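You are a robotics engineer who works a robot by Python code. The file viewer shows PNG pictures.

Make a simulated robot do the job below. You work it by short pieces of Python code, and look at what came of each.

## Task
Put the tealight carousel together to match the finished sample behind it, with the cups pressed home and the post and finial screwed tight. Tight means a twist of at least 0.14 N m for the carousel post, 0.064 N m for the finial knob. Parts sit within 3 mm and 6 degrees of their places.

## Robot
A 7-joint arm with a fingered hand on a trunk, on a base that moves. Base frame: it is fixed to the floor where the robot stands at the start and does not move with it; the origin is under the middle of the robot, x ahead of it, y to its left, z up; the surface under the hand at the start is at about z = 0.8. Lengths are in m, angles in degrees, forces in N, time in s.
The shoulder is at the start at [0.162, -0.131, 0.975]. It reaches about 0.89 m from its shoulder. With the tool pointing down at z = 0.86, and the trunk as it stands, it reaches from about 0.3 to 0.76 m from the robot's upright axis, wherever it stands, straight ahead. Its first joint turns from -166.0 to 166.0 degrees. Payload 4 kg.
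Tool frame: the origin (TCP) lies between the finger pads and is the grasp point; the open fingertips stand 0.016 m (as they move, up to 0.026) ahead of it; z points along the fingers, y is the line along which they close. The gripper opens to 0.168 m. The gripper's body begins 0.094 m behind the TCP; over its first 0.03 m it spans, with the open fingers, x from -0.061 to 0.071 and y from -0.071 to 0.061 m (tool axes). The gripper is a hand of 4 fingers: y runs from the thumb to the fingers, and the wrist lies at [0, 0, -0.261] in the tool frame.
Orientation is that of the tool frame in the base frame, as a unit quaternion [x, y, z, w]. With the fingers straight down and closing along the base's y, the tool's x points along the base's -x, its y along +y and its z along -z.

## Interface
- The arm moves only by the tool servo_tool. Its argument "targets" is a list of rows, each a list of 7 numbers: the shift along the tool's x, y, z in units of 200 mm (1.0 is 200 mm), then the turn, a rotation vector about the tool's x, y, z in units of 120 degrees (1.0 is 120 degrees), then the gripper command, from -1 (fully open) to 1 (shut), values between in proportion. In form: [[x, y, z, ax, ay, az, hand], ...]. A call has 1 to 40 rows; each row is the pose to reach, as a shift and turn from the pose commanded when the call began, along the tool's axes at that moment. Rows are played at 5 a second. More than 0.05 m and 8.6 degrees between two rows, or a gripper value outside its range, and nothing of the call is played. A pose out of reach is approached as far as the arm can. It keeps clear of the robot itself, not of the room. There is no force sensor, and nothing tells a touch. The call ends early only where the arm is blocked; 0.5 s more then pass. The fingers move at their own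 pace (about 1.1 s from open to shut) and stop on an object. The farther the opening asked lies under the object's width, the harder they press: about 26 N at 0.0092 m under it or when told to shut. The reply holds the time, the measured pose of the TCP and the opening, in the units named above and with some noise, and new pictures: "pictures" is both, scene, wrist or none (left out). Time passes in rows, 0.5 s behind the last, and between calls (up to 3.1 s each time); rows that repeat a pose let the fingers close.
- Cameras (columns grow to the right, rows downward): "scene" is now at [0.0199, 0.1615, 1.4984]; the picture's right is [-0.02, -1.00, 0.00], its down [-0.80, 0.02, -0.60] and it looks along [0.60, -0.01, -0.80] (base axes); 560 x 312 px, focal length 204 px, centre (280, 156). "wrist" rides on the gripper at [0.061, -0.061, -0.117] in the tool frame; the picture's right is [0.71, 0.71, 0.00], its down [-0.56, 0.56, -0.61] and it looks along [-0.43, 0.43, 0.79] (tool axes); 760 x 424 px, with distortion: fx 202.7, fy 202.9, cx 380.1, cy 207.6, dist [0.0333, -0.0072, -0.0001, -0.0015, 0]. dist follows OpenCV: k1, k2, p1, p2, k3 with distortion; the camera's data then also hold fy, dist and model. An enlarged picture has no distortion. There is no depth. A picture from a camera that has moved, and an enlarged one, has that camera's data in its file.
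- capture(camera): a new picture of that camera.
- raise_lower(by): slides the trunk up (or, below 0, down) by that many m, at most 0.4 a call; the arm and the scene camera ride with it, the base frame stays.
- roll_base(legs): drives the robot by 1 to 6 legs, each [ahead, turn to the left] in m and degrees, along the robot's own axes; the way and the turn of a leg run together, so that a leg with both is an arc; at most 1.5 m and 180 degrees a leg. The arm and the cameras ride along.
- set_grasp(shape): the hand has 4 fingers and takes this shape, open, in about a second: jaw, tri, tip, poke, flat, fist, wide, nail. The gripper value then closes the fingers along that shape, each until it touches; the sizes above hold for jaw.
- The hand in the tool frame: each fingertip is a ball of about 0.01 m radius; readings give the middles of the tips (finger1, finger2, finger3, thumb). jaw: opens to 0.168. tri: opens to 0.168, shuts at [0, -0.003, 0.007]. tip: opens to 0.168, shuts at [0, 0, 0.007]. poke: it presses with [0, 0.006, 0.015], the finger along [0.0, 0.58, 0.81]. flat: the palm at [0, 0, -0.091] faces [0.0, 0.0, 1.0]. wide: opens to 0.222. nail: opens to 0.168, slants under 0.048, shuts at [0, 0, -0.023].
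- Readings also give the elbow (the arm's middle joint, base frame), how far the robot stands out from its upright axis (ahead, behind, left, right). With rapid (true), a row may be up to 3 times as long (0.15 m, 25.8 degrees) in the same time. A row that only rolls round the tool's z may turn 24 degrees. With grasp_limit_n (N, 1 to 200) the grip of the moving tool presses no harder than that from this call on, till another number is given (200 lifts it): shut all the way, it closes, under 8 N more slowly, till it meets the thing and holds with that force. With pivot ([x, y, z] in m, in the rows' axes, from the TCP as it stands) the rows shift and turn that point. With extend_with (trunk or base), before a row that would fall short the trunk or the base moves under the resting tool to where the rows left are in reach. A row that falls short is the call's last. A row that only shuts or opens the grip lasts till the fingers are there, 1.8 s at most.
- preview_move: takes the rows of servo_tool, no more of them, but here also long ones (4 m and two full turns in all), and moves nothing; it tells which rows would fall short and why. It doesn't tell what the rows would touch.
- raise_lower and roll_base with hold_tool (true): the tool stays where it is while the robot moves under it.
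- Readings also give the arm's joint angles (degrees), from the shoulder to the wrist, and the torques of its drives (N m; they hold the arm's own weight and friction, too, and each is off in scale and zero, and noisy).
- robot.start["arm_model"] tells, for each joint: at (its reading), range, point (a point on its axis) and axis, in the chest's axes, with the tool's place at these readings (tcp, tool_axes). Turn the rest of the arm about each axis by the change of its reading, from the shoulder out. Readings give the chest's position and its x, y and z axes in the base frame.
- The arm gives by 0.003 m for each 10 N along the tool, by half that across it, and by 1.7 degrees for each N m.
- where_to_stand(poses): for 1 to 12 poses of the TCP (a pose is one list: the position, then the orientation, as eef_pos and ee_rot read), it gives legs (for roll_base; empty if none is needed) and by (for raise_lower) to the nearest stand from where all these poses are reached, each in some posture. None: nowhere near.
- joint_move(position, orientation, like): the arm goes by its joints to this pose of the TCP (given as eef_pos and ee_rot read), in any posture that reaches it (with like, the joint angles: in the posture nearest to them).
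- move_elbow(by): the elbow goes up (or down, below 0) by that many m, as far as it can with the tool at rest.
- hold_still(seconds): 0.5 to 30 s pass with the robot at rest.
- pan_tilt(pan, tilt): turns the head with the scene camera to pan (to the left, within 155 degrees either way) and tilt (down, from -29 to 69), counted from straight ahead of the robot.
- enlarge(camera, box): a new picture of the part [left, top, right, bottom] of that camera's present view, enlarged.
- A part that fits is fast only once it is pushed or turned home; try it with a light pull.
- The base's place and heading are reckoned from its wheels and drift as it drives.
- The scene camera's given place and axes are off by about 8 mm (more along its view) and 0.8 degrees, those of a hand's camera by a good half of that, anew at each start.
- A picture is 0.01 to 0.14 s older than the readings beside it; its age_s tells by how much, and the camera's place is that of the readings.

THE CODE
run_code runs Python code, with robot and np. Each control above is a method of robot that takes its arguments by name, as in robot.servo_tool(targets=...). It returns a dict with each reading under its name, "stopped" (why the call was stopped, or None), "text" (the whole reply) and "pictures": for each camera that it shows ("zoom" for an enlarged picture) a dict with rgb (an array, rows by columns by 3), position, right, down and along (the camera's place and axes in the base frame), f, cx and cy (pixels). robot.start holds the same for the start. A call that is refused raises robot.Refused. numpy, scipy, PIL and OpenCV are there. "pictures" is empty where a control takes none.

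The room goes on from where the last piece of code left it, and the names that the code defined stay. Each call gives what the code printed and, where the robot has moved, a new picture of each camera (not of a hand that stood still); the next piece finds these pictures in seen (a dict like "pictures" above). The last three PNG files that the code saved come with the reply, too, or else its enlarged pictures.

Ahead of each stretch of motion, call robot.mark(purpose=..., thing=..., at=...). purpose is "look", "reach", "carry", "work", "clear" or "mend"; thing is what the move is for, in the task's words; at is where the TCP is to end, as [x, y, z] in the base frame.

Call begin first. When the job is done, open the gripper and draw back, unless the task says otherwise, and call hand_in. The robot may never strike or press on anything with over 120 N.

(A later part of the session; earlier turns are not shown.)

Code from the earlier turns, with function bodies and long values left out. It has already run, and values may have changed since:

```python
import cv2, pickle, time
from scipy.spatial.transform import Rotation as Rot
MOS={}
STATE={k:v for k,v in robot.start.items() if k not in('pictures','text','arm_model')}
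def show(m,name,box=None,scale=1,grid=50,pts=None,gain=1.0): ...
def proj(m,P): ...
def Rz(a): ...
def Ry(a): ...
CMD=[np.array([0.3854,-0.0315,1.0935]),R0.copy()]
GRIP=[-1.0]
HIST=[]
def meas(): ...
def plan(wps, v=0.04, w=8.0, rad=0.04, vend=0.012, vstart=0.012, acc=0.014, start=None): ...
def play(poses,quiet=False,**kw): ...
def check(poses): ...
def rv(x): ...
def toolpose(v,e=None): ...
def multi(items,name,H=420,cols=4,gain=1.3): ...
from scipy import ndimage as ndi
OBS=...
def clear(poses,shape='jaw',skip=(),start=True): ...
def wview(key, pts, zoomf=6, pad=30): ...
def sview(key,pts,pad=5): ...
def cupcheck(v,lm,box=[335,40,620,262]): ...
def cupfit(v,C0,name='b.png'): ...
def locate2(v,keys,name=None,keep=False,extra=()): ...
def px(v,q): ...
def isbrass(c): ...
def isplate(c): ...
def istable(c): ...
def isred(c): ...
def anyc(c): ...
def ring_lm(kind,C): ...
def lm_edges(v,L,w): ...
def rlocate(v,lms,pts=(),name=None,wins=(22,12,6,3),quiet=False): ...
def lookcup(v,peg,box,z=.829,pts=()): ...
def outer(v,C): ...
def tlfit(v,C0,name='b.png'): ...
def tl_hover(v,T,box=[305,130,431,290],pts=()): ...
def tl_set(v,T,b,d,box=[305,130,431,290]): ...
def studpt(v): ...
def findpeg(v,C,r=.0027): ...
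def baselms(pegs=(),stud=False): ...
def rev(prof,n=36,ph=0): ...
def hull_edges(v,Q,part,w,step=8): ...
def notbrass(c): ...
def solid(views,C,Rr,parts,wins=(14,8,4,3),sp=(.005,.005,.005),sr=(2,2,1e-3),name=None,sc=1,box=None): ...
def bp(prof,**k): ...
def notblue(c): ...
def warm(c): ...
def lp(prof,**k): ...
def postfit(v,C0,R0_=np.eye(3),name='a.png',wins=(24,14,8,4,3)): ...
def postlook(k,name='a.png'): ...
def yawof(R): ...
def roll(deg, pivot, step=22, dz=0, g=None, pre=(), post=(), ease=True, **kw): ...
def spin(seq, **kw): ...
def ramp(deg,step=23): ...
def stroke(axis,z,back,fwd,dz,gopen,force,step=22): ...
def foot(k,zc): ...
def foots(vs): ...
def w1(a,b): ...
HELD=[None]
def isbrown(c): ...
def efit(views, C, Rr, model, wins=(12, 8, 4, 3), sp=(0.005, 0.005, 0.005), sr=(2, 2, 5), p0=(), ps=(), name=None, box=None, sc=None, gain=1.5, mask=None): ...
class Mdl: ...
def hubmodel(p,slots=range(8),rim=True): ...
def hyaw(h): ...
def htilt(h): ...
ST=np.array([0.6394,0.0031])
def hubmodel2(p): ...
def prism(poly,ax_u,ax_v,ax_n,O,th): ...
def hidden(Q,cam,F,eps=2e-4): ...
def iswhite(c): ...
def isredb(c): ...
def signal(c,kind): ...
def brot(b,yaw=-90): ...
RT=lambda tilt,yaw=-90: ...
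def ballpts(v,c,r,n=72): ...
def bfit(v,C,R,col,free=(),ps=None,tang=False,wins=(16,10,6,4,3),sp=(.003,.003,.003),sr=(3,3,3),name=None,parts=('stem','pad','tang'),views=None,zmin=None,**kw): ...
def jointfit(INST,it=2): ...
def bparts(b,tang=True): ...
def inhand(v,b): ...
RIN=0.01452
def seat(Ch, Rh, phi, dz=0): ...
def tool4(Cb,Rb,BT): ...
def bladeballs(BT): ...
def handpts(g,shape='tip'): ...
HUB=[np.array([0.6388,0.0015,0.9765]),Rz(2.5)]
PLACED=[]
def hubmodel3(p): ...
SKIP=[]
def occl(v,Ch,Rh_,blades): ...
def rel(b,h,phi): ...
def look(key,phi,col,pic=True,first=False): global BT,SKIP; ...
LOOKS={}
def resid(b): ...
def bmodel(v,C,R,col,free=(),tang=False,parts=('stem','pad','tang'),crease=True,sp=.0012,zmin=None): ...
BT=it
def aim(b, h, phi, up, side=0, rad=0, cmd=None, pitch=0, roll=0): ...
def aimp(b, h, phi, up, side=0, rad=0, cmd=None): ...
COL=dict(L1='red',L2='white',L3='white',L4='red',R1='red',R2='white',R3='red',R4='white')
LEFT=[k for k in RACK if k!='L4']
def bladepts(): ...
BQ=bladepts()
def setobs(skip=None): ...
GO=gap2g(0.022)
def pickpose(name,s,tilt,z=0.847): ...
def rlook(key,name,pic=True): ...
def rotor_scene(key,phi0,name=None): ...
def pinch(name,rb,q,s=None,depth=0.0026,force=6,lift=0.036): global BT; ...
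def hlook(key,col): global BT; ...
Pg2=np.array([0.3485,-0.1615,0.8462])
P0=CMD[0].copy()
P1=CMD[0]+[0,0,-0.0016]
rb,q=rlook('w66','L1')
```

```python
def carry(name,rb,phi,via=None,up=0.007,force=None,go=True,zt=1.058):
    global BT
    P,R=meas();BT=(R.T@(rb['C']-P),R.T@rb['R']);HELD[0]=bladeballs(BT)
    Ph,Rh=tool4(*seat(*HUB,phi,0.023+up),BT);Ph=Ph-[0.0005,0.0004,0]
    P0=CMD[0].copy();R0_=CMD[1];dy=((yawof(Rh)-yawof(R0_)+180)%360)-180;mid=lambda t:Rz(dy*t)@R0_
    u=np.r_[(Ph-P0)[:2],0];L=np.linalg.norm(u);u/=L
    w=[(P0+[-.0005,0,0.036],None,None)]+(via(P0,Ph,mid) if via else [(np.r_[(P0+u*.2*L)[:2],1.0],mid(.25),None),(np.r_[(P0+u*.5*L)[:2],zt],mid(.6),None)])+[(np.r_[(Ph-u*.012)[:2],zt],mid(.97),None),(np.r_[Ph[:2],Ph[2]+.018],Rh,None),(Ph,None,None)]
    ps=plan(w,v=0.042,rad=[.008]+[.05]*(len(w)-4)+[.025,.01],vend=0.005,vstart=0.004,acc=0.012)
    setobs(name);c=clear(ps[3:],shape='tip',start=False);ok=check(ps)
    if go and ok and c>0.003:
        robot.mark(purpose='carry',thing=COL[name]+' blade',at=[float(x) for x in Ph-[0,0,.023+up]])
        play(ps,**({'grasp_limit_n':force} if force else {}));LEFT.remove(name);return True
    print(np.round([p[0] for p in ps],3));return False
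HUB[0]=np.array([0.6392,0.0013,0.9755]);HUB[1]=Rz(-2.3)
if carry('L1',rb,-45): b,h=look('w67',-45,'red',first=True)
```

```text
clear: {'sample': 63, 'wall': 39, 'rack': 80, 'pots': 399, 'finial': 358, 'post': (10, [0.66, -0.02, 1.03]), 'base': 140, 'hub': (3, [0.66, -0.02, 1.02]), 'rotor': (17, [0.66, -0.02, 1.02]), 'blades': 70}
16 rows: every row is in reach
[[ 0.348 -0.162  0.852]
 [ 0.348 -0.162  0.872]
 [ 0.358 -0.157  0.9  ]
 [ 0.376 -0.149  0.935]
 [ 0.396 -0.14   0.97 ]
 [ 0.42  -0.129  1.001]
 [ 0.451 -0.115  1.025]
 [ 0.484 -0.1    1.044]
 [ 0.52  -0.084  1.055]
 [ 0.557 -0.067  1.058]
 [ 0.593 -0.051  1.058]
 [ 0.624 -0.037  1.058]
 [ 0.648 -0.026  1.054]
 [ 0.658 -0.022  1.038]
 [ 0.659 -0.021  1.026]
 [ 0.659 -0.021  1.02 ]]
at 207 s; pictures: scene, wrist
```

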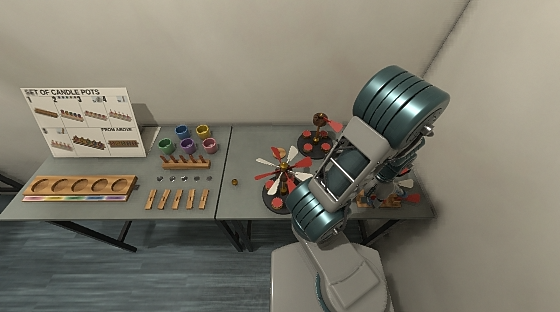

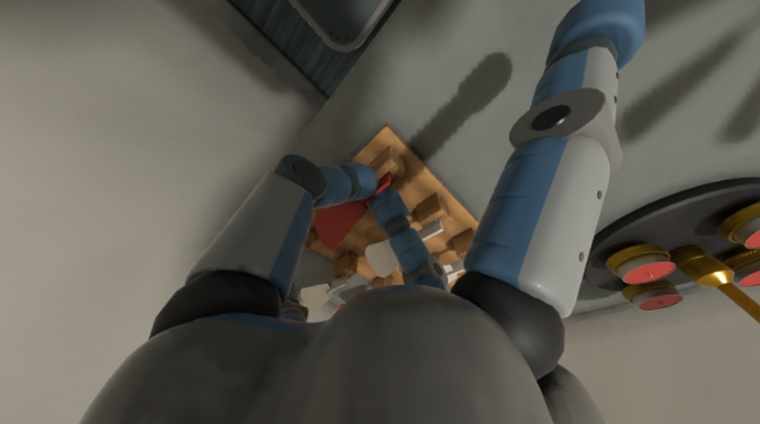

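```python
def carry(name,rb,phi,via=None,up=0.007,force=None,go=True,zt=1.058):
    global BT
    P,R=meas();BT=(R.T@(rb['C']-P),R.T@rb['R']);HELD[0]=bladeballs(BT)
    Ph,Rh=tool4(*seat(*HUB,phi,0.023+up),BT);Ph=Ph-[0.0005,0.0004,0]
    P0=CMD[0].copy();R0_=CMD[1];dy=((yawof(Rh)-yawof(R0_)+180)%360)-180;mid=lambda t:Rz(dy*t)@R0_
    u=np.r_[(Ph-P0)[:2],0];L=np.linalg.norm(u);u/=L
    w=[(P0+[-.0005,0,0.046],None,None)]+(via(P0,Ph,mid) if via else [(np.r_[(P0+u*.2*L)[:2],1.0],mid(.25),None),(np.r_[(P0+u*.5*L)[:2],zt],mid(.6),None)])+[(np.r_[(Ph-u*.012)[:2],zt],mid(.97),None),(np.r_[Ph[:2],Ph[2]+.018],Rh,None),(Ph,None,None)]
    ps=plan(w,v=0.042,rad=[.012]+[.05]*(len(w)-4)+[.025,.01],vend=0.005,vstart=0.004,acc=0.011)
    setobs(name);c=clear([p for p in ps if p[0][2]>.88],shape='tip',start=False);ok=check(ps)
    if go and ok and c>0.0015:
        robot.mark(purpose='carry',thing=COL[name]+' blade',at=[float(x) for x in Ph-[0,0,.023+up]])
        play(ps,**({'grasp_limit_n':force} if force else {}));LEFT.remove(name);return True
    print(np.round([p[0] for p in ps],3));return False
if carry('L1',rb,-45): b,h=look('w67',-45,'red',first=True)
```

```text
clear: {'sample': 63, 'wall': 39, 'rack': 56, 'pots': 399, 'finial': 358, 'post': (10, [0.66, -0.02, 1.03]), 'base': 140, 'hub': (3, [0.66, -0.02, 1.02]), 'rotor': (17, [0.66, -0.02, 1.02]), 'blades': 54}
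17 rows: every row is in reach
t 210.5 P [ 0.6599 -0.0209  1.0215] err mm [0.6 0.1 1.8] rot err [-0.15  0.11  0.23] gap 0.0048 stopped None
  q [-27.1, 34.7, 31.0, 71.8, 14.5, 74.7, -64.7] tau [0.28, 0.64, -13.98, -5.86, -0.03, -0.12, 0.02] chest [0.0005, 0.0009, 1.1019] base [0.0025, 0.0016, -0.2]
  tips [[0.0975, -0.0001, 0.005], [0.0002, 0.007, 0.0043], [-0.1017, 0.0003, 0.0038], [0.0004, -0.0092, 0.0062]]
w67 hub [0.6401 0.0029 0.9762] yaw 6.48 [-0.05  0.04] (110, 94, 0.24) | blade in tool [15.7  -0.41 -0.8 ] (145, 136, 0.23)
   tang tip - slot mouth (radial, sideways, up) mm [-0.76 -5.57  9.96]  roll,pitch,yaw [-0.74  1.31 -8.46]
at 210 s; pictures: scene, wrist, a.png
```

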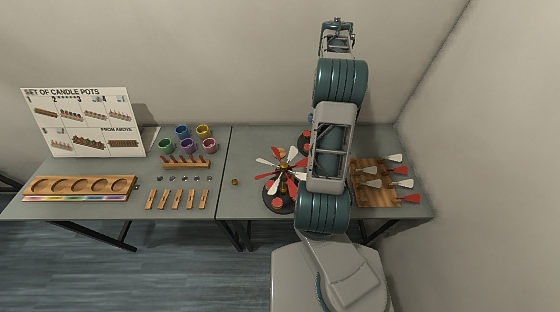

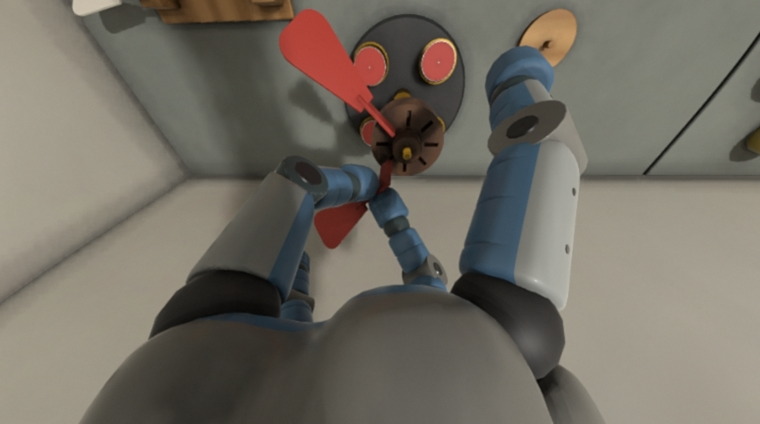

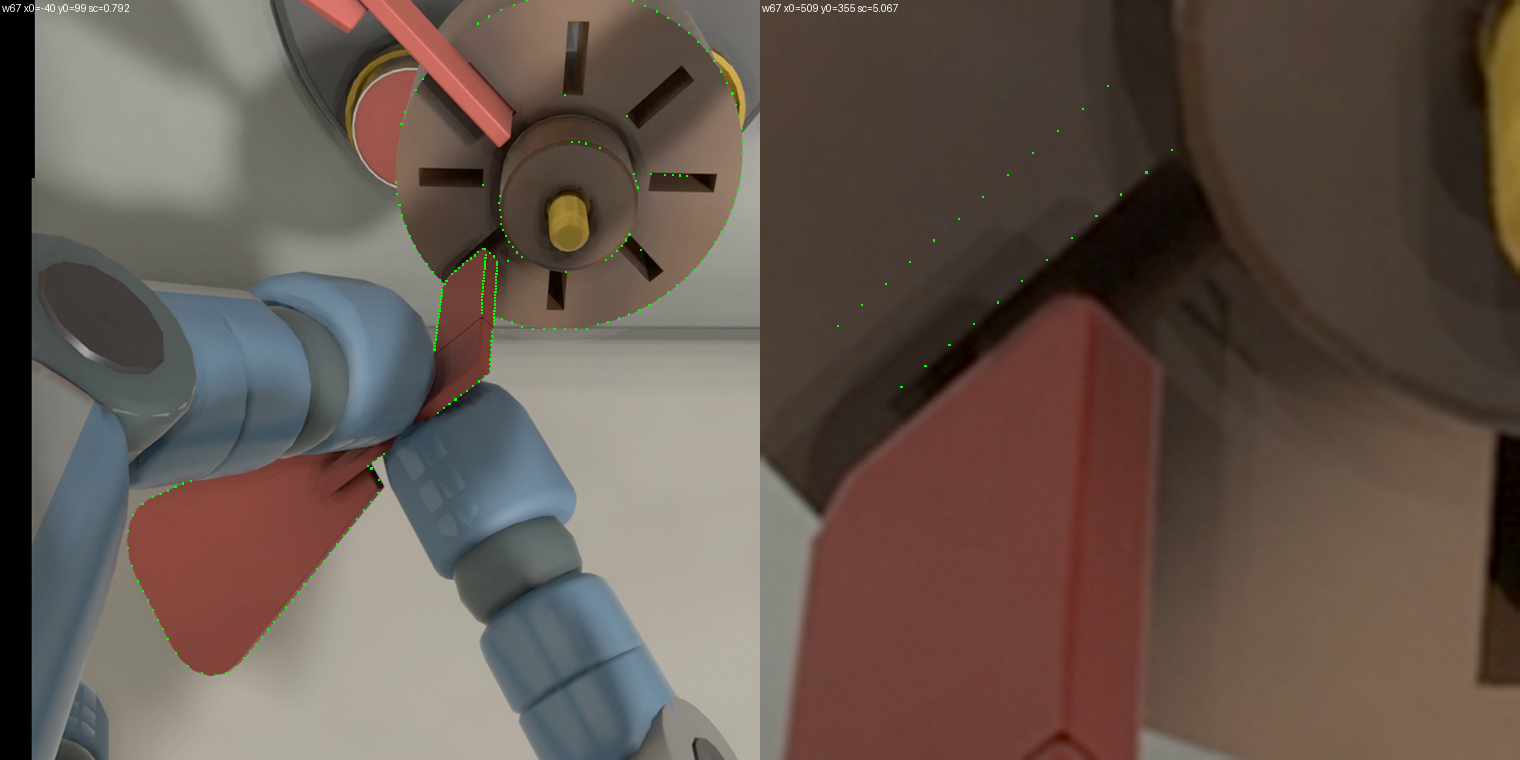

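```python
def hubfit(key,blades,first):
    global SKIP
    oth=lambda C,R_:[(C+R_@Rz(45*k)@[RIN,0,.012],R_@Rz(45*k)) for k,c in PLACED]
    C,R_=HUB
    if first:
        SKIP=list(range(8));h=efit([key],C,R_,hubmodel3,wins=(30,16,8,4),sp=(.003,.003,.001),sr=(.5,.5,.01));C,R_=h['C'],h['R']
        g=cv2.GaussianBlur(signal(MOS[key]['rgb'],'log'),(0,0),1.5);sc=[];angs=np.arange(-20,20.1,.25)
        for a in angs:
            t=[]
            for i in range(8):
                if i in [k for k,c in PLACED]: continue
                f=lambda y:ndi.map_coordinates(g,proj(key,C+np.array([[r,y,0] for r in np.linspace(.016,.024,6)])@(R_@Rz(a+45*i)).T).T[::-1],order=1,mode='nearest')
                t.append(np.clip(np.minimum(f(.0024),f(-.0024))-np.maximum(f(.0009),f(-.0009)),-5,25).mean())
            sc.append(np.sum(t))
        R_=R_@Rz(angs[np.argmax(sc)])
    SKIP=[k for k,c in PLACED]
    return efit([key],C,R_,hubmodel3,wins=(8,5,4,3) if first else (12,6,4,3),sp=(.003,.003,.002),sr=(1,1,6),mask=occl(key,C,R_,blades+oth(C,R_)))
def look(key,phi,col,pic=True,first=False,take=True,fixed=False):
    global BT
    if take:
        P,R=meas();Cb,Rb=P+R@BT[0],R@BT[1]
        pts=[HUB[0]+[a,b,0.004] for a in(-.03,.03) for b in(-.03,.03)]+[Cb+Rb@q for q in([.085,.016,.009],[.085,-.016,-.017],[0,0,0],[0,0,-.035],[.075,.017,.01])]
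        wview(key,pts,pad=90)
    P,R=toolpose(key);Cb,Rb=P+R@BT[0],R@BT[1]
    inside=Cb[2]-0.035<HUB[0][2]-.0005;zmin=HUB[0][2]+.0015-Cb[2] if inside else None
    b=bfit(key,Cb,Rb,col,tang=True,wins=(20,12,6,4,3) if first else (8,4,3),zmin=zmin,sp=(.002,.002,.0001 if inside else .002),sr=(2,2,2))
    h=hubfit(key,[(b['C'],b['R'])],first)
    BT=inhand(key,b);d,a=rel(b,h,phi)
    print(key,'hub',h['C'],'yaw %.2f'%hyaw(h),htilt(h),(h['n'],h['inl'],h['res']),'| blade in tool',np.round(1000*BT[0],2),(b['n'],b['inl'],b['res']))
    print('   tang tip - slot mouth (radial, sideways, up) mm',np.round(1000*d,2),' roll,pitch,yaw',np.round(a,2))
    HUB[0]=h['C'];HUB[1]=h['R'];LOOKS[key]=dict(b=b,h=h,d=d,a=a,cmd=(CMD[0].copy(),CMD[1].copy()),phi=phi)
    if pic:
        Cs,Rs=seat(h['C'],h['R'],phi);E=np.vstack([h['obs'][0][2],b['obs'][0][2]]);S=Cs+Rs@[0.005,0,-0.012]
        foot=[b['C']+b['R']@[s,y,-0.035] for s in np.linspace(-.0002,.0102,12) for y in(-.00128,.00128)];foot=[q-b['R'][:,2]*(Rs[:,2]@(q-S)) for q in foot]
        sl=np.array([S+Rs@[s,y,0] for s in np.linspace(-.00543,.00543,12) for y in(-.00158,.00158)])
        multi([(key,proj(key,(h['C']+b['C']+b['R']@[.085,0,0])/2)+[60,-50],480,[E]),(key,proj(key,S),75,[proj(key,np.array(foot)),proj(key,sl)])],'a.png',H=700,cols=2,gain=1.6)
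    return b,h
HUB[0]=np.array([0.6392,0.0013,0.9755]);HUB[1]=Rz(-2.3)
b,h=look('w67',-45,'red',first=True,take=False)
```

```text
w67 hub [0.6401 0.0029 0.9763] yaw -1.76 [-0.09  0.15] (224, 211, 0.26) | blade in tool [15.72 -0.44 -0.86] (144, 134, 0.22)
   tang tip - slot mouth (radial, sideways, up) mm [-0.2  -2.84  9.9 ]  roll,pitch,yaw [-0.72  1.24 -0.2 ]
at 210 s; pictures: a.png
```

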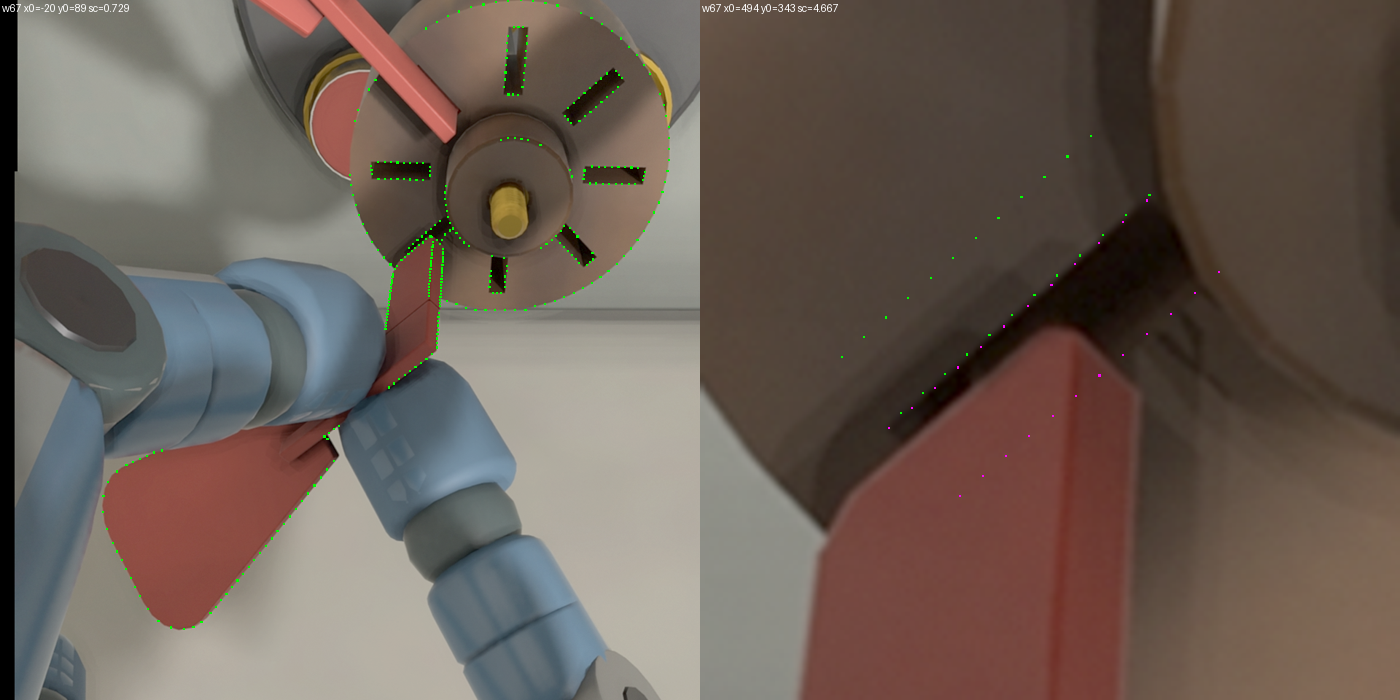

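```python
def approach(b,h,phi,up=0.0015):
    Pn,Rn=aim(b,h,phi,up,side=0.0001);d=Pn-CMD[0];P0=CMD[0].copy();w=Rot.from_matrix(CMD[1].T@Rn).as_rotvec();R0_=CMD[1]
    play([(P0+d*[t,t,tz],R0_@rv(w*t),1.0) for t,tz in((.45,.25),(.9,.55),(1,.82),(1,1))])
approach(b,h,-45)
b,h=look('w68',-45,'red')
```

```text
t 211.5 P [ 0.6606 -0.0186  1.011 ] err mm [-0.2  0.3 -0.6] rot err [ 0.23 -0.01 -0.07] gap 0.0048 stopped None
  q [-28.6, 36.9, 30.5, 74.5, 11.3, 71.1, -62.1] tau [0.13, 0.48, -13.97, -5.86, -0.01, -0.17, 0.01] chest [0.0004, 0.0009, 1.1019] base [0.0025, 0.0016, -0.2]
  tips [[0.0975, -0.0001, 0.005], [0.0002, 0.007, 0.0043], [-0.1017, 0.0003, 0.0038], [0.0004, -0.0092, 0.0062]]
w68 hub [0.6392 0.0025 0.9749] yaw -1.86 [-0.04  0.02] (203, 198, 0.23) | blade in tool [15.7  -0.45 -0.85] (131, 129, 0.26)
   tang tip - slot mouth (radial, sideways, up) mm [-0.3   0.91  0.56]  roll,pitch,yaw [ 0.25  0.26 -0.21]
at 212 s; pictures: scene, wrist, a.png
```

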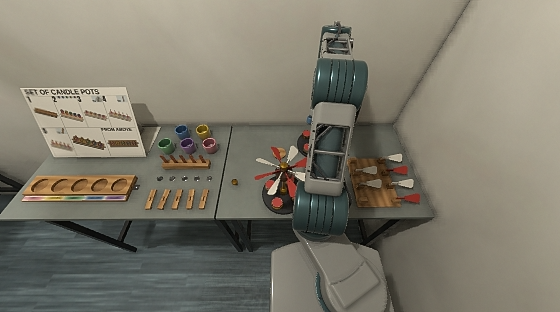

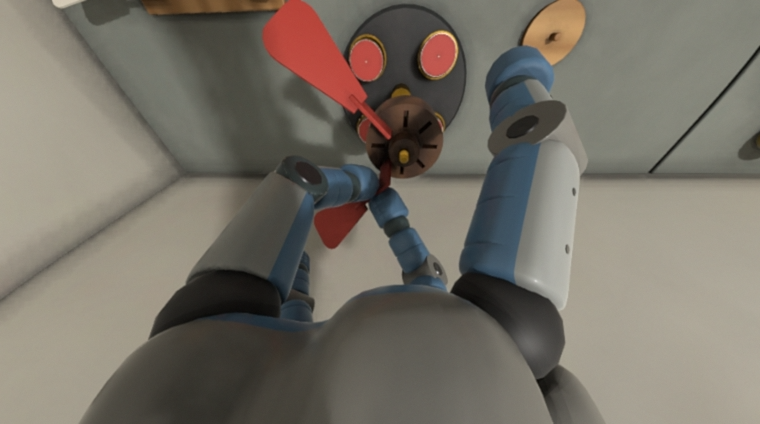

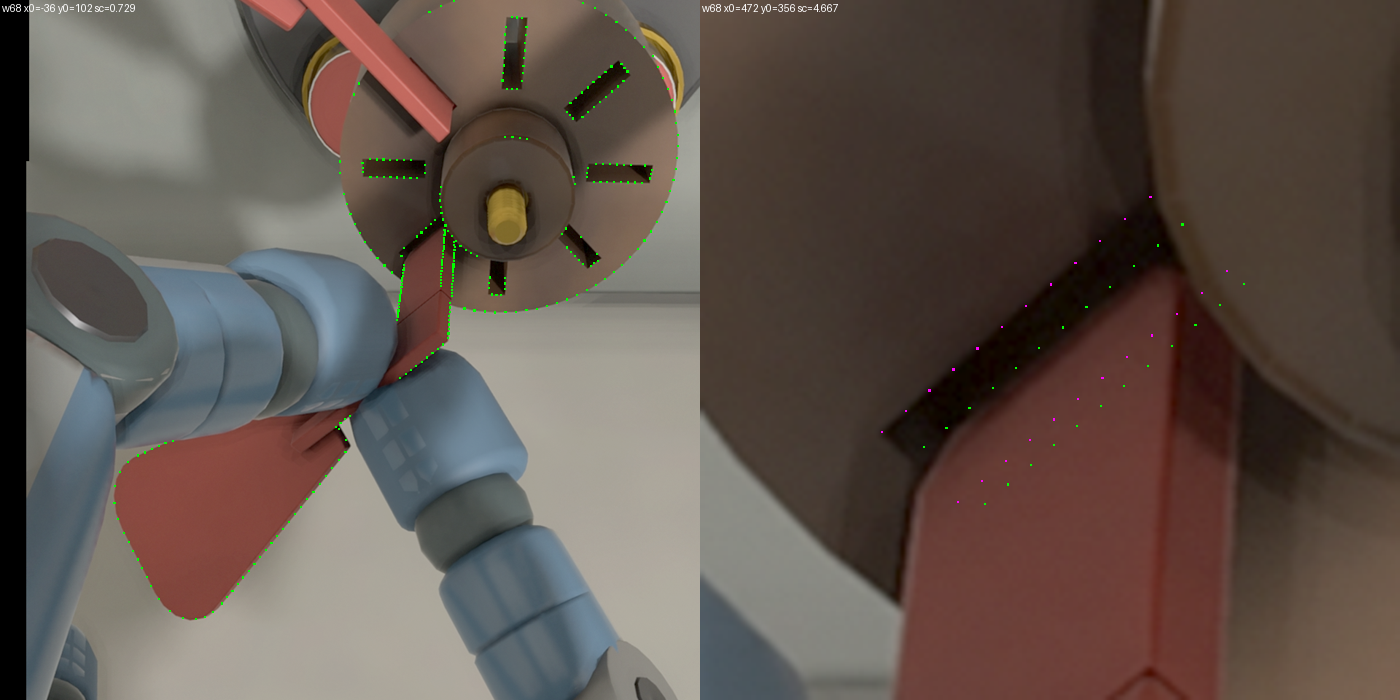

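```python
Pn,Rn=aimp(b,h,-45,0.0007,side=0.0)
play([(Pn,Rn,1.0)]*2)
b,h=look('w69',-45,'red')
```

```text
t 212.0 P [ 0.66   -0.0192  1.012 ] err mm [-0.3  0.5  0.3] rot err [ 0.23 -0.01 -0.07] gap 0.0048 stopped None
  q [-28.7, 37.2, 30.3, 74.9, 11.1, 70.9, -62.1] tau [-0.05, 0.37, -14.15, -5.93, -0.01, -0.14, 0.01] chest [0.0005, 0.0008, 1.1019] base [0.0025, 0.0016, -0.2]
  tips [[0.0975, -0.0001, 0.005], [0.0002, 0.007, 0.0043], [-0.1017, 0.0003, 0.0038], [0.0004, -0.0092, 0.0062]]
w69 hub [0.6395 0.003  0.9762] yaw -1.81 [-0.07 -0.  ] (216, 205, 0.22) | blade in tool [15.65 -0.39 -0.72] (145, 143, 0.24)
   tang tip - slot mouth (radial, sideways, up) mm [-0.1  -0.46  0.07]  roll,pitch,yaw [ 0.3   0.24 -0.3 ]
at 212 s; pictures: scene, wrist, a.png
```

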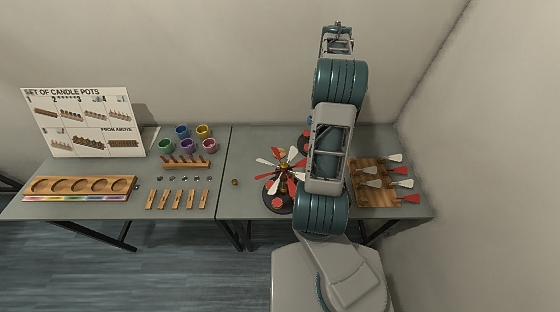

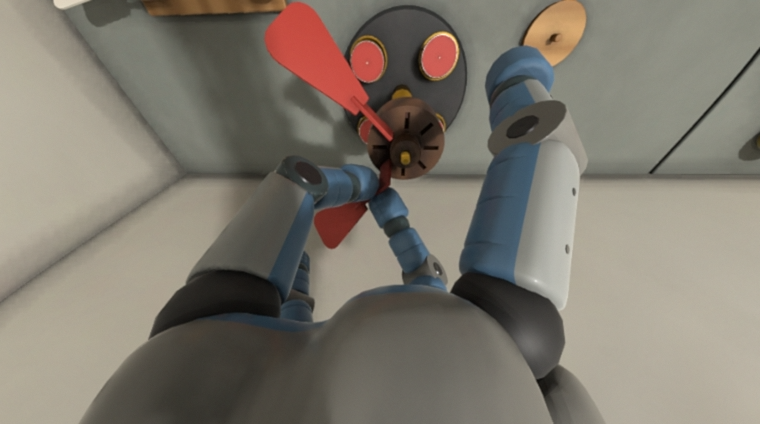

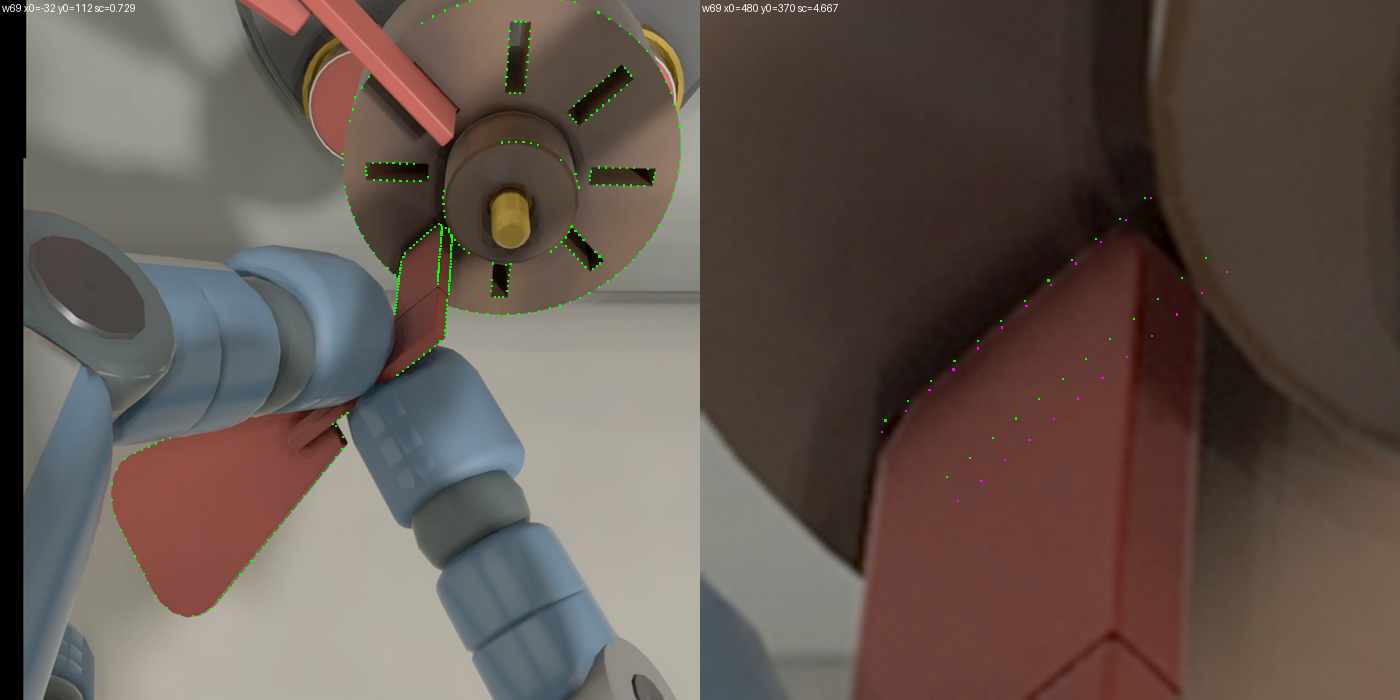

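```python
Cs,Rs=seat(h['C'],h['R'],-45);P0=CMD[0].copy()
play([(P0+Rs@np.array([0,s_,u])/1000,CMD[1],1.0) for s_,u in((.28,.3),(.3,.2),(.3,-.7),(.3,-2))])
b,h=look('w70',-45,'red')
```

```text
t 213.2 P [ 0.6603 -0.0189  1.0108] err mm [-0.2  0.6  1.1] rot err [ 0.19 -0.11 -0.07] gap 0.0048 stopped None
  q [-28.8, 37.2, 30.4, 75.1, 11.0, 70.6, -61.9] tau [0.02, 0.29, -13.77, -5.86, -0.02, -0.16, 0.01] chest [0.0006, 0.0008, 1.1019] base [0.0025, 0.0016, -0.2]
  tips [[0.0975, -0.0001, 0.005], [0.0002, 0.007, 0.0043], [-0.1017, 0.0003, 0.0038], [0.0004, -0.0092, 0.0062]]
w70 hub [0.6396 0.0029 0.9766] yaw -1.83 [-0.08 -0.11] (208, 202, 0.2) | blade in tool [15.65 -0.38 -0.71] (129, 127, 0.22)
   tang tip - slot mouth (radial, sideways, up) mm [-0.19  0.02 -1.58]  roll,pitch,yaw [ 0.26  0.22 -0.28]
at 213 s; pictures: scene, wrist, a.png
```

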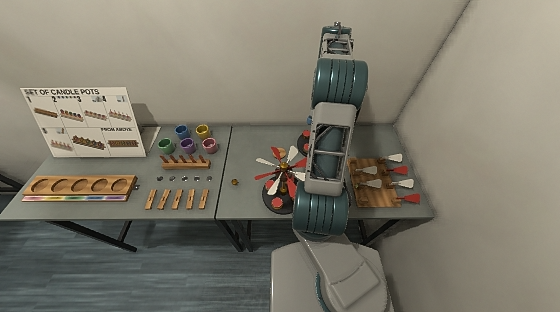

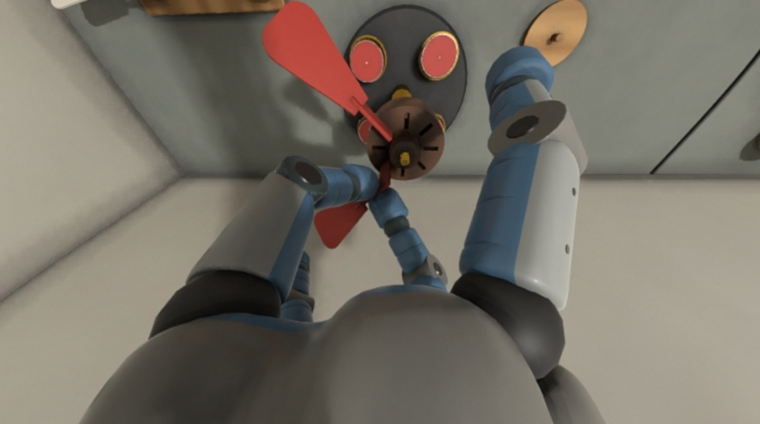

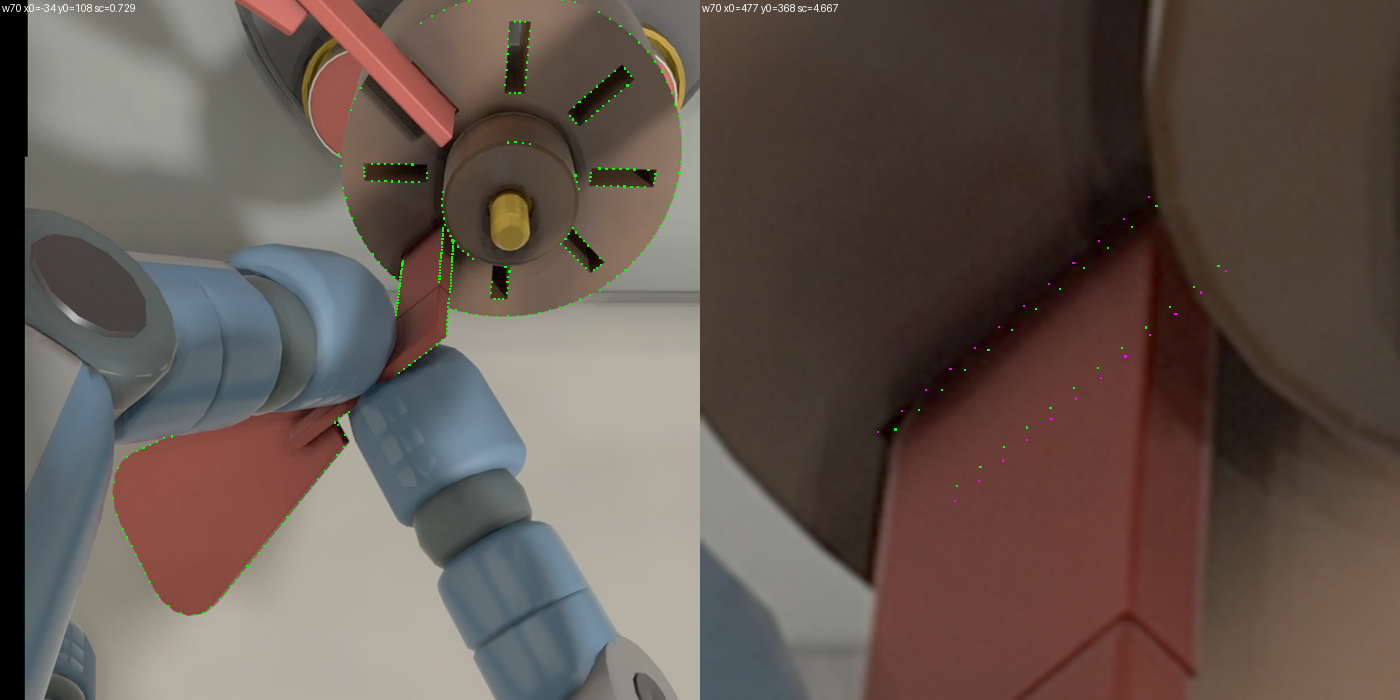

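```python
def home(b,h,phi,extra=0.0008,**kw):
    d,a=rel(b,h,phi);Cs,Rs=seat(h['C'],h['R'],phi)
    play(plan([(CMD[0]+Rs@[-d[0]*.5,-d[1]*.5,-0.023-extra-d[2]],None,None)],v=0.007,vstart=0.005,vend=0.003),**kw)
home(b,h,-45,extra=0.0004,grasp_limit_n=5)
b,h=look('w71',-45,'red')
```

```text
t 214.4 P [ 0.6602 -0.0185  0.9924] err mm [-0.4  1.1  4.5] rot err [ 0.19 -0.11 -0.07] gap 0.005 stopped None
  q [-29.2, 38.1, 31.4, 77.2, 9.5, 67.5, -60.7] tau [-0.24, 0.16, -10.51, -3.33, -0.1, -0.06, 0.03] chest [-0.0011, -0.0001, 1.1021] base [0.0025, 0.0016, -0.2]
  tips [[0.0997, 0.0005, 0.0047], [0.0002, 0.0082, 0.0051], [-0.1015, -0.0005, 0.0028], [0.0004, -0.0092, 0.0062]]
w71 hub [0.6396 0.0031 0.9764] yaw -0.63 [1.03 1.05] (205, 194, 0.22) | blade in tool [15.67 -0.04 -0.71] (71, 69, 0.23)
   tang tip - slot mouth (radial, sideways, up) mm [ -0.08   0.16 -19.21]  roll,pitch,yaw [ 0.5  -1.12 -1.38]
at 214 s; pictures: scene, wrist, a.png
```

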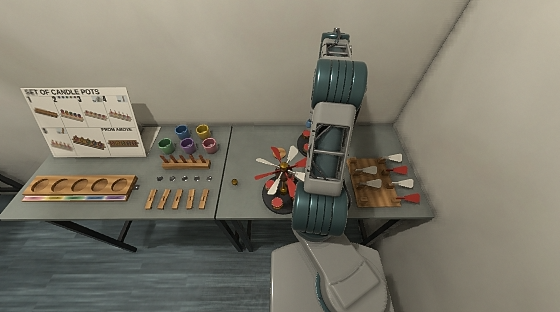

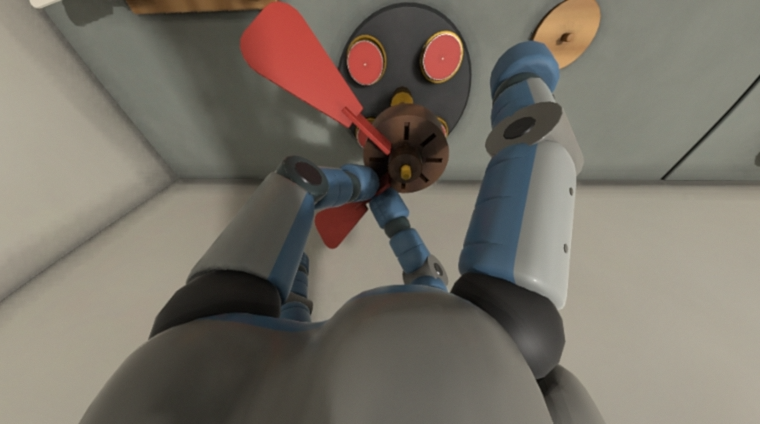

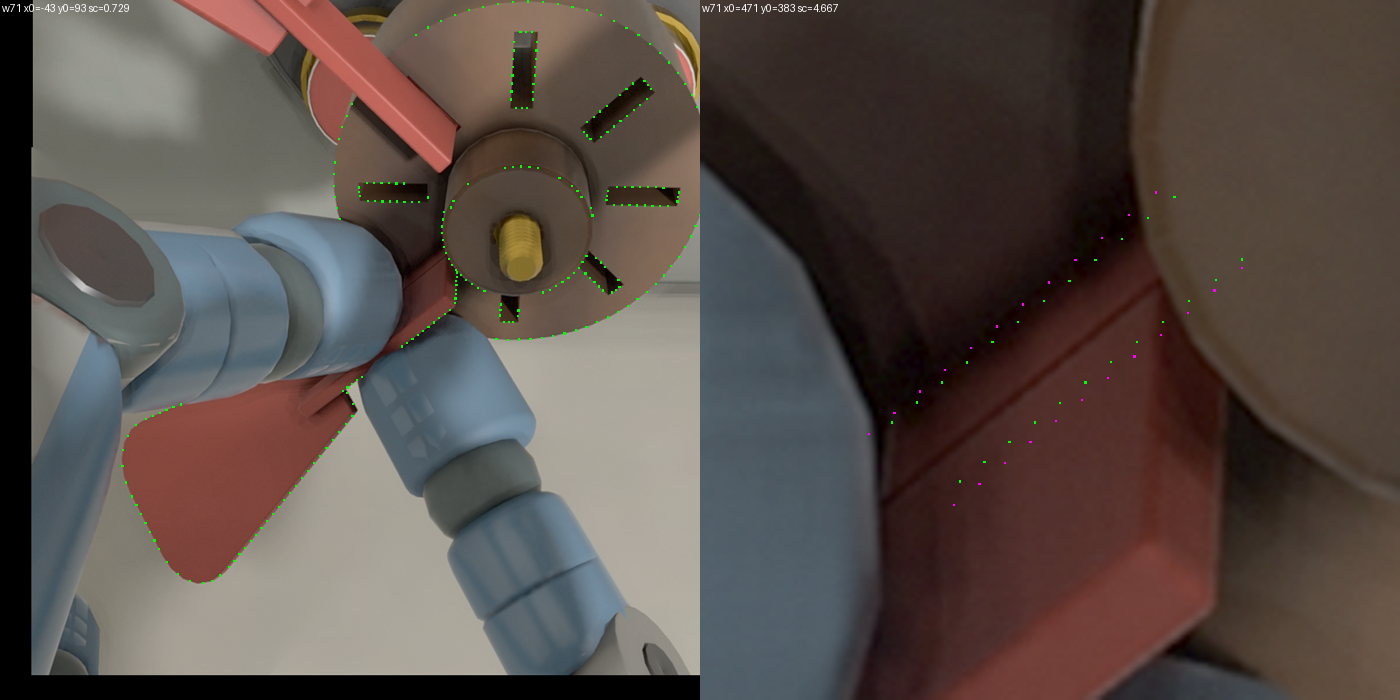

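```python
robot.mark(purpose='clear',thing='red blade',at=[float(x) for x in CMD[0]+[0,0,.005]])
P1=CMD[0]+[0,0,0.0045]
play([(P1,CMD[1],1.0),(P1,CMD[1],1.0),(P1,CMD[1],GO)])
def slook(key,phi,col,guess=(0,0.002,0.004)):
    # a released blade on the hub: how far is it from seated?
    pts=[HUB[0]+[a,b_,0.004] for a in(-.03,.03) for b_ in(-.03,.03)];Cs,Rs=seat(*HUB,phi);pts+=[Cs+Rs@q for q in([.085,.016,.009],[.085,-.016,-.017],[.075,.017,.01])]
    wview(key,pts,pad=110)
    h=hubfit(key,[(Cs,Rs)],True);Cs,Rs=seat(h['C'],h['R'],phi);best=None
    for dz in guess:
        b=bfit(key,Cs+[0,0,dz],Rs@Ry(1),col,wins=(14,8,4,3),sp=(.0003,.0003,.003),sr=(1.5,1.5,1.5))
        if best is None or b['inl']>best['inl']: best=b
    b=best;d=Rs.T@(b['C']-Cs);a=np.degrees(Rot.from_matrix(Rs.T@b['R']).as_rotvec())
    print(key,'hub',h['C'],'yaw %.2f'%hyaw(h),htilt(h),(h['n'],h['inl'],h['res']),'blade off seat mm',np.round(1000*d,2),np.round(a,2),(b['n'],b['inl'],b['res']))
    HUB[0]=h['C'];HUB[1]=h['R'];E=np.vstack([h['obs'][0][2],b['obs'][0][2]])
    multi([(key,proj(key,(h['C']+b['C']+b['R']@[.085,0,0])/2)+[60,-50],480,[E]),(key,proj(key,Cs+Rs@[.006,0,-.008]),90,[])],'a.png',H=700,cols=2,gain=1.7)
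    return b,h,d
b,h,d=slook('w72',-45,'red')
```

```text
t 216.2 P [ 0.6591 -0.0189  0.9925] err mm [-1.5  0.7  0.1] rot err [ 0.29 -0.16  0.04] gap 0.022 stopped None
  q [-29.3, 38.2, 31.1, 77.5, 9.4, 67.5, -60.7] tau [0.45, 0.02, -14.04, -6.08, 0.07, -0.08, -0.02] chest [-0.0006, -0.0003, 1.1033] base [0.0025, 0.0016, -0.2]
  tips [[0.1218, -0.0002, -0.0123], [-0.0005, 0.0207, 0.0063], [-0.1232, -0.0005, -0.0119], [0.0004, -0.0199, 0.0071]]
w72 hub [0.639  0.0028 0.9764] yaw -0.55 [-0.01 -0.11] (212, 204, 0.21) blade off seat mm [ 0.5  -0.29  0.4 ] [ 1.22  1.34 -1.59] (141, 130, 0.26)
at 216 s; pictures: scene, wrist, a.png
```

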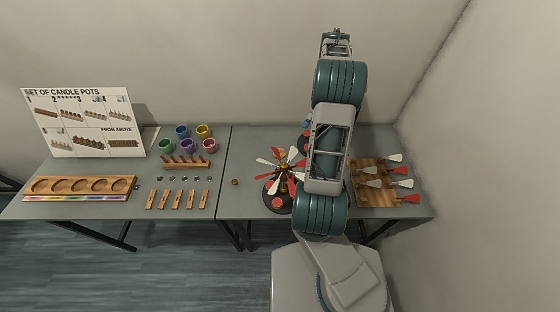

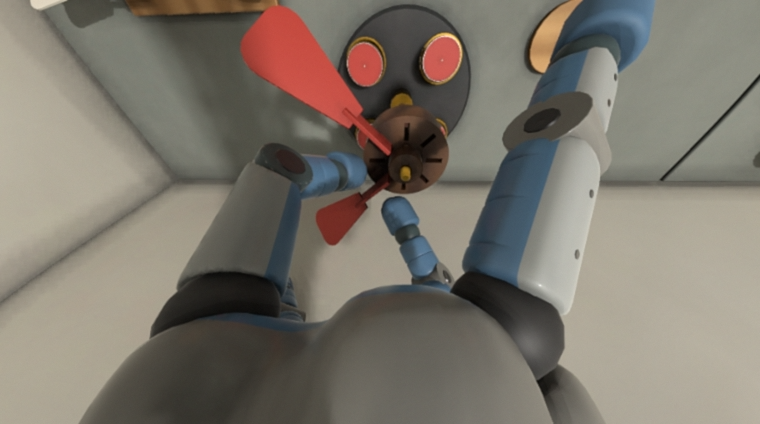

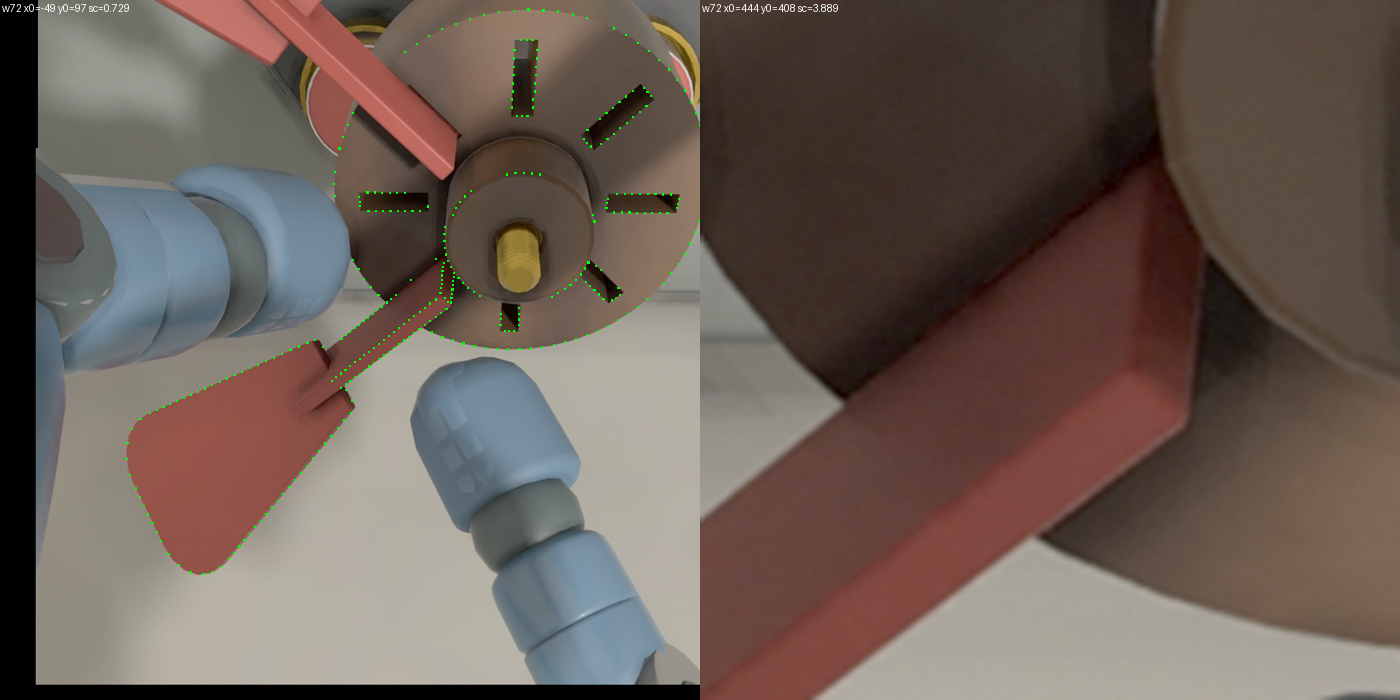

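```python
PLACED.append((7,'red'));HELD[0]=None
for s in HIST[-32:]:
    P=np.array(s['eef_pos']);R=Rot.from_quat(s['ee_rot']).as_matrix();tp=np.array(s['fingertips'])@R.T+P
    print(s['time'],np.round(P,3),'stands out',s['stands out'],'tip min y %.4f max x %.4f'%(tp[:,1].min(),tp[:,0].max()),'elbow',s['elbow'])
```

```text
164.0 [0.638 0.002 0.953] stands out [0.746, 0.255, 0.267, 0.267] tip min y -0.0130 max x 0.6532 elbow [0.3568, 0.0417, 1.2755]
164.5 [0.638 0.002 0.953] stands out [0.746, 0.255, 0.267, 0.267] tip min y -0.0131 max x 0.6530 elbow [0.3568, 0.0417, 1.2755]
165.6 [0.638 0.002 0.953] stands out [0.746, 0.255, 0.267, 0.267] tip min y -0.0248 max x 0.6651 elbow [0.3568, 0.0417, 1.2755]
168.8 [ 0.423 -0.038  0.824] stands out [0.539, 0.255, 0.267, 0.267] tip min y -0.0735 max x 0.4596 elbow [0.2634, 0.0558, 1.305]
170.4 [ 0.424 -0.038  0.824] stands out [0.54, 0.255, 0.267, 0.267] tip min y -0.0637 max x 0.4495 elbow [0.2634, 0.0558, 1.305]
174.4 [0.638 0.004 1.059] stands out [0.715, 0.255, 0.267, 0.267] tip min y -0.0265 max x 0.6686 elbow [0.3562, 0.0316, 1.2797]
175.4 [0.639 0.002 1.023] stands out [0.714, 0.255, 0.267, 0.267] tip min y -0.0283 max x 0.6690 elbow [0.3525, 0.042, 1.283]
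176.7 [0.638 0.001 1.014] stands out [0.714, 0.255, 0.267, 0.267] tip min y -0.0295 max x 0.6686 elbow [0.3525, 0.042, 1.283]
178.3 [0.638 0.002 0.975] stands out [0.713, 0.255, 0.267, 0.267] tip min y -0.0288 max x 0.6684 elbow [0.3531, 0.0423, 1.2821]
179.2 [0.636 0.001 0.974] stands out [0.73, 0.255, 0.267, 0.267] tip min y -0.1038 max x 0.7142 elbow [0.3531, 0.0423, 1.2821]
182.1 [ 0.533 -0.161  0.88 ] stands out [0.606, 0.255, 0.267, 0.295] tip min y -0.2819 max x 0.5508 elbow [0.3234, -0.0376, 1.2935]
183.3 [ 0.533 -0.162  0.849] stands out [0.599, 0.255, 0.267, 0.296] tip min y -0.2822 max x 0.5421 elbow [0.336, -0.0363, 1.2879]
184.7 [ 0.534 -0.161  0.844] stands out [0.608, 0.255, 0.267, 0.298] tip min y -0.2847 max x 0.5580 elbow [0.3373, -0.0389, 1.2844]
186.2 [ 0.534 -0.162  0.847] stands out [0.597, 0.255, 0.267, 0.292] tip min y -0.2800 max x 0.5417 elbow [0.3385, -0.0395, 1.287]
187.5 [ 0.535 -0.161  0.884] stands out [0.596, 0.255, 0.267, 0.279] tip min y -0.2654 max x 0.5441 elbow [0.3202, -0.0292, 1.294]
188.7 [ 0.533 -0.161  0.934] stands out [0.595, 0.255, 0.267, 0.278] tip min y -0.2650 max x 0.5428 elbow [0.3182, -0.0238, 1.3443]
191.6 [ 0.619 -0.021  1.019] stands out [0.705, 0.255, 0.267, 0.267] tip min y -0.0989 max x 0.6899 elbow [0.3647, 0.048, 1.3177]
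192.6 [ 0.618 -0.021  1.019] stands out [0.708, 0.255, 0.267, 0.267] tip min y -0.1034 max x 0.6937 elbow [0.3647, 0.048, 1.3177]
193.5 [ 0.617 -0.02   1.013] stands out [0.712, 0.255, 0.267, 0.267] tip min y -0.0969 max x 0.6974 elbow [0.3628, 0.0494, 1.3178]
194.6 [ 0.617 -0.021  1.01 ] stands out [0.712, 0.255, 0.267, 0.267] tip min y -0.0972 max x 0.6977 elbow [0.3648, 0.0526, 1.3163]
195.7 [ 0.616 -0.021  0.989] stands out [0.711, 0.255, 0.267, 0.267] tip min y -0.0973 max x 0.6971 elbow [0.3649, 0.0525, 1.3158]
197.1 [ 0.616 -0.021  0.989] stands out [0.722, 0.255, 0.267, 0.267] tip min y -0.1037 max x 0.7051 elbow [0.3649, 0.0525, 1.3158]
200.6 [ 0.348 -0.161  0.848] stands out [0.42, 0.255, 0.267, 0.297] tip min y -0.2840 max x 0.3683 elbow [0.2599, -0.0085, 1.3464]
202.8 [ 0.347 -0.16   0.884] stands out [0.405, 0.255, 0.267, 0.296] tip min y -0.2821 max x 0.3538 elbow [0.2417, 0.0187, 1.359]
204.8 [ 0.349 -0.161  0.846] stands out [0.419, 0.255, 0.267, 0.297] tip min y -0.2839 max x 0.3700 elbow [0.2637, -0.0055, 1.3475]
206.6 [ 0.35  -0.161  0.846] stands out [0.41, 0.255, 0.267, 0.294] tip min y -0.2806 max x 0.3568 elbow [0.2621, -0.0079, 1.345]
210.5 [ 0.66  -0.021  1.022] stands out [0.744, 0.255, 0.267, 0.267] tip min y -0.0950 max x 0.7296 elbow [0.3738, 0.0527, 1.3085]
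211.5 [ 0.661 -0.019  1.011] stands out [0.746, 0.255, 0.267, 0.267] tip min y -0.0928 max x 0.7300 elbow [0.3667, 0.0551, 1.3116]
212.0 [ 0.66  -0.019  1.012] stands out [0.745, 0.255, 0.267, 0.267] tip min y -0.0934 max x 0.7294 elbow [0.3682, 0.0566, 1.315]
213.2 [ 0.66  -0.019  1.011] stands out [0.745, 0.255, 0.267, 0.267] tip min y -0.0931 max x 0.7297 elbow [0.3682, 0.0566, 1.315]
214.4 [ 0.66  -0.018  0.992] stands out [0.746, 0.255, 0.267, 0.267] tip min y -0.0930 max x 0.7289 elbow [0.3694, 0.0548, 1.3112]
216.2 [ 0.659 -0.019  0.992] stands out [0.759, 0.255, 0.267, 0.267] tip min y -0.1081 max x 0.7419 elbow [0.3686, 0.0549, 1.3085]
at 216 s; pictures: none, as the robot has not moved
```

```python
def goto(name,s,tilt,z=0.8448,via=None,go=True,rise=0.05,off=(0.0008,0,0)):
    Pg,Rg=pickpose(name,s,tilt,z);Pg=Pg+off;P0=CMD[0].copy();R0_=CMD[1];setobs(name)
    dy=((yawof(Rg)-yawof(R0_)+180)%360)-180;mid=lambda t:Rz(dy*t)@R0_
    u=np.r_[(Pg-P0)[:2],0];L=np.linalg.norm(u);u/=L;zt=P0[2]+rise
    back=0.010 if name[0]=='R' else 0
    w=[(np.r_[P0[:2],zt],None,None)]+(via(P0,Pg,mid,zt) if via else [(np.r_[(P0+u*.45*L)[:2],zt],mid(.6),None)])+[([Pg[0],Pg[1]+2*back,0.95],Rg,None),([Pg[0],Pg[1]+back,0.885],None,None),(Pg,None,None)]
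    ps=plan(w,v=0.042,rad=[.025]+[.05]*(len(w)-3)+[.02],vend=0.005,vstart=0.008)
    c=clear(ps[1:],shape='tip',start=False);ok=check(ps)
    if go and ok and c>0.001:
        robot.mark(purpose='reach',thing=COL[name]+' blade',at=[float(x) for x in Pg]);play(ps);print('stands out',STATE['stands out']);return True
    print(np.round([p[0] for p in ps],3));return False
OBS['wall']=lambda Q:np.minimum(0.780-Q[:,0],Q[:,1]+0.4215)
if goto('R3',0.0105,8): rb,q=rlook('w73','R3')
```

```text
clear: {'sample': 100, 'wall': (6, [0.47, -0.28, 0.84]), 'rack': (18, [0.47, -0.28, 0.84]), 'pots': 398, 'finial': 356, 'post': 30, 'base': 142, 'hub': 34, 'rotor': 26, 'blades': (18, [0.47, -0.28, 0.84])}
15 rows: every row is in reach
t 219.6 P [ 0.4729 -0.2793  0.845 ] err mm [0.5 2.3 0.3] rot err [-0.13  0.06  0.25] gap 0.0224 stopped None
  q [-12.1, 67.7, 41.3, 92.5, -7.0, 52.6, -50.5] tau [-0.23, 0.04, -14.23, -4.43, -0.09, 0.13, -0.02] chest [-0.0003, -0.0003, 1.1022] base [0.0025, 0.0016, -0.2]
  tips [[0.1235, -0.0001, -0.0123], [-0.0005, 0.0207, 0.0063], [-0.1241, 0.0002, -0.0124], [0.0004, -0.0199, 0.0071]]
stands out [0.544, 0.255, 0.267, 0.418]
R3 [ 0.4728 -0.2685  0.8446] [ 1.   -0.12 -0.38] 144 144 0.13 | pinch point in blade (s, side, below top) mm [10.05  0.1   5.39]
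at 220 s; pictures: scene, wrist, b.png
```

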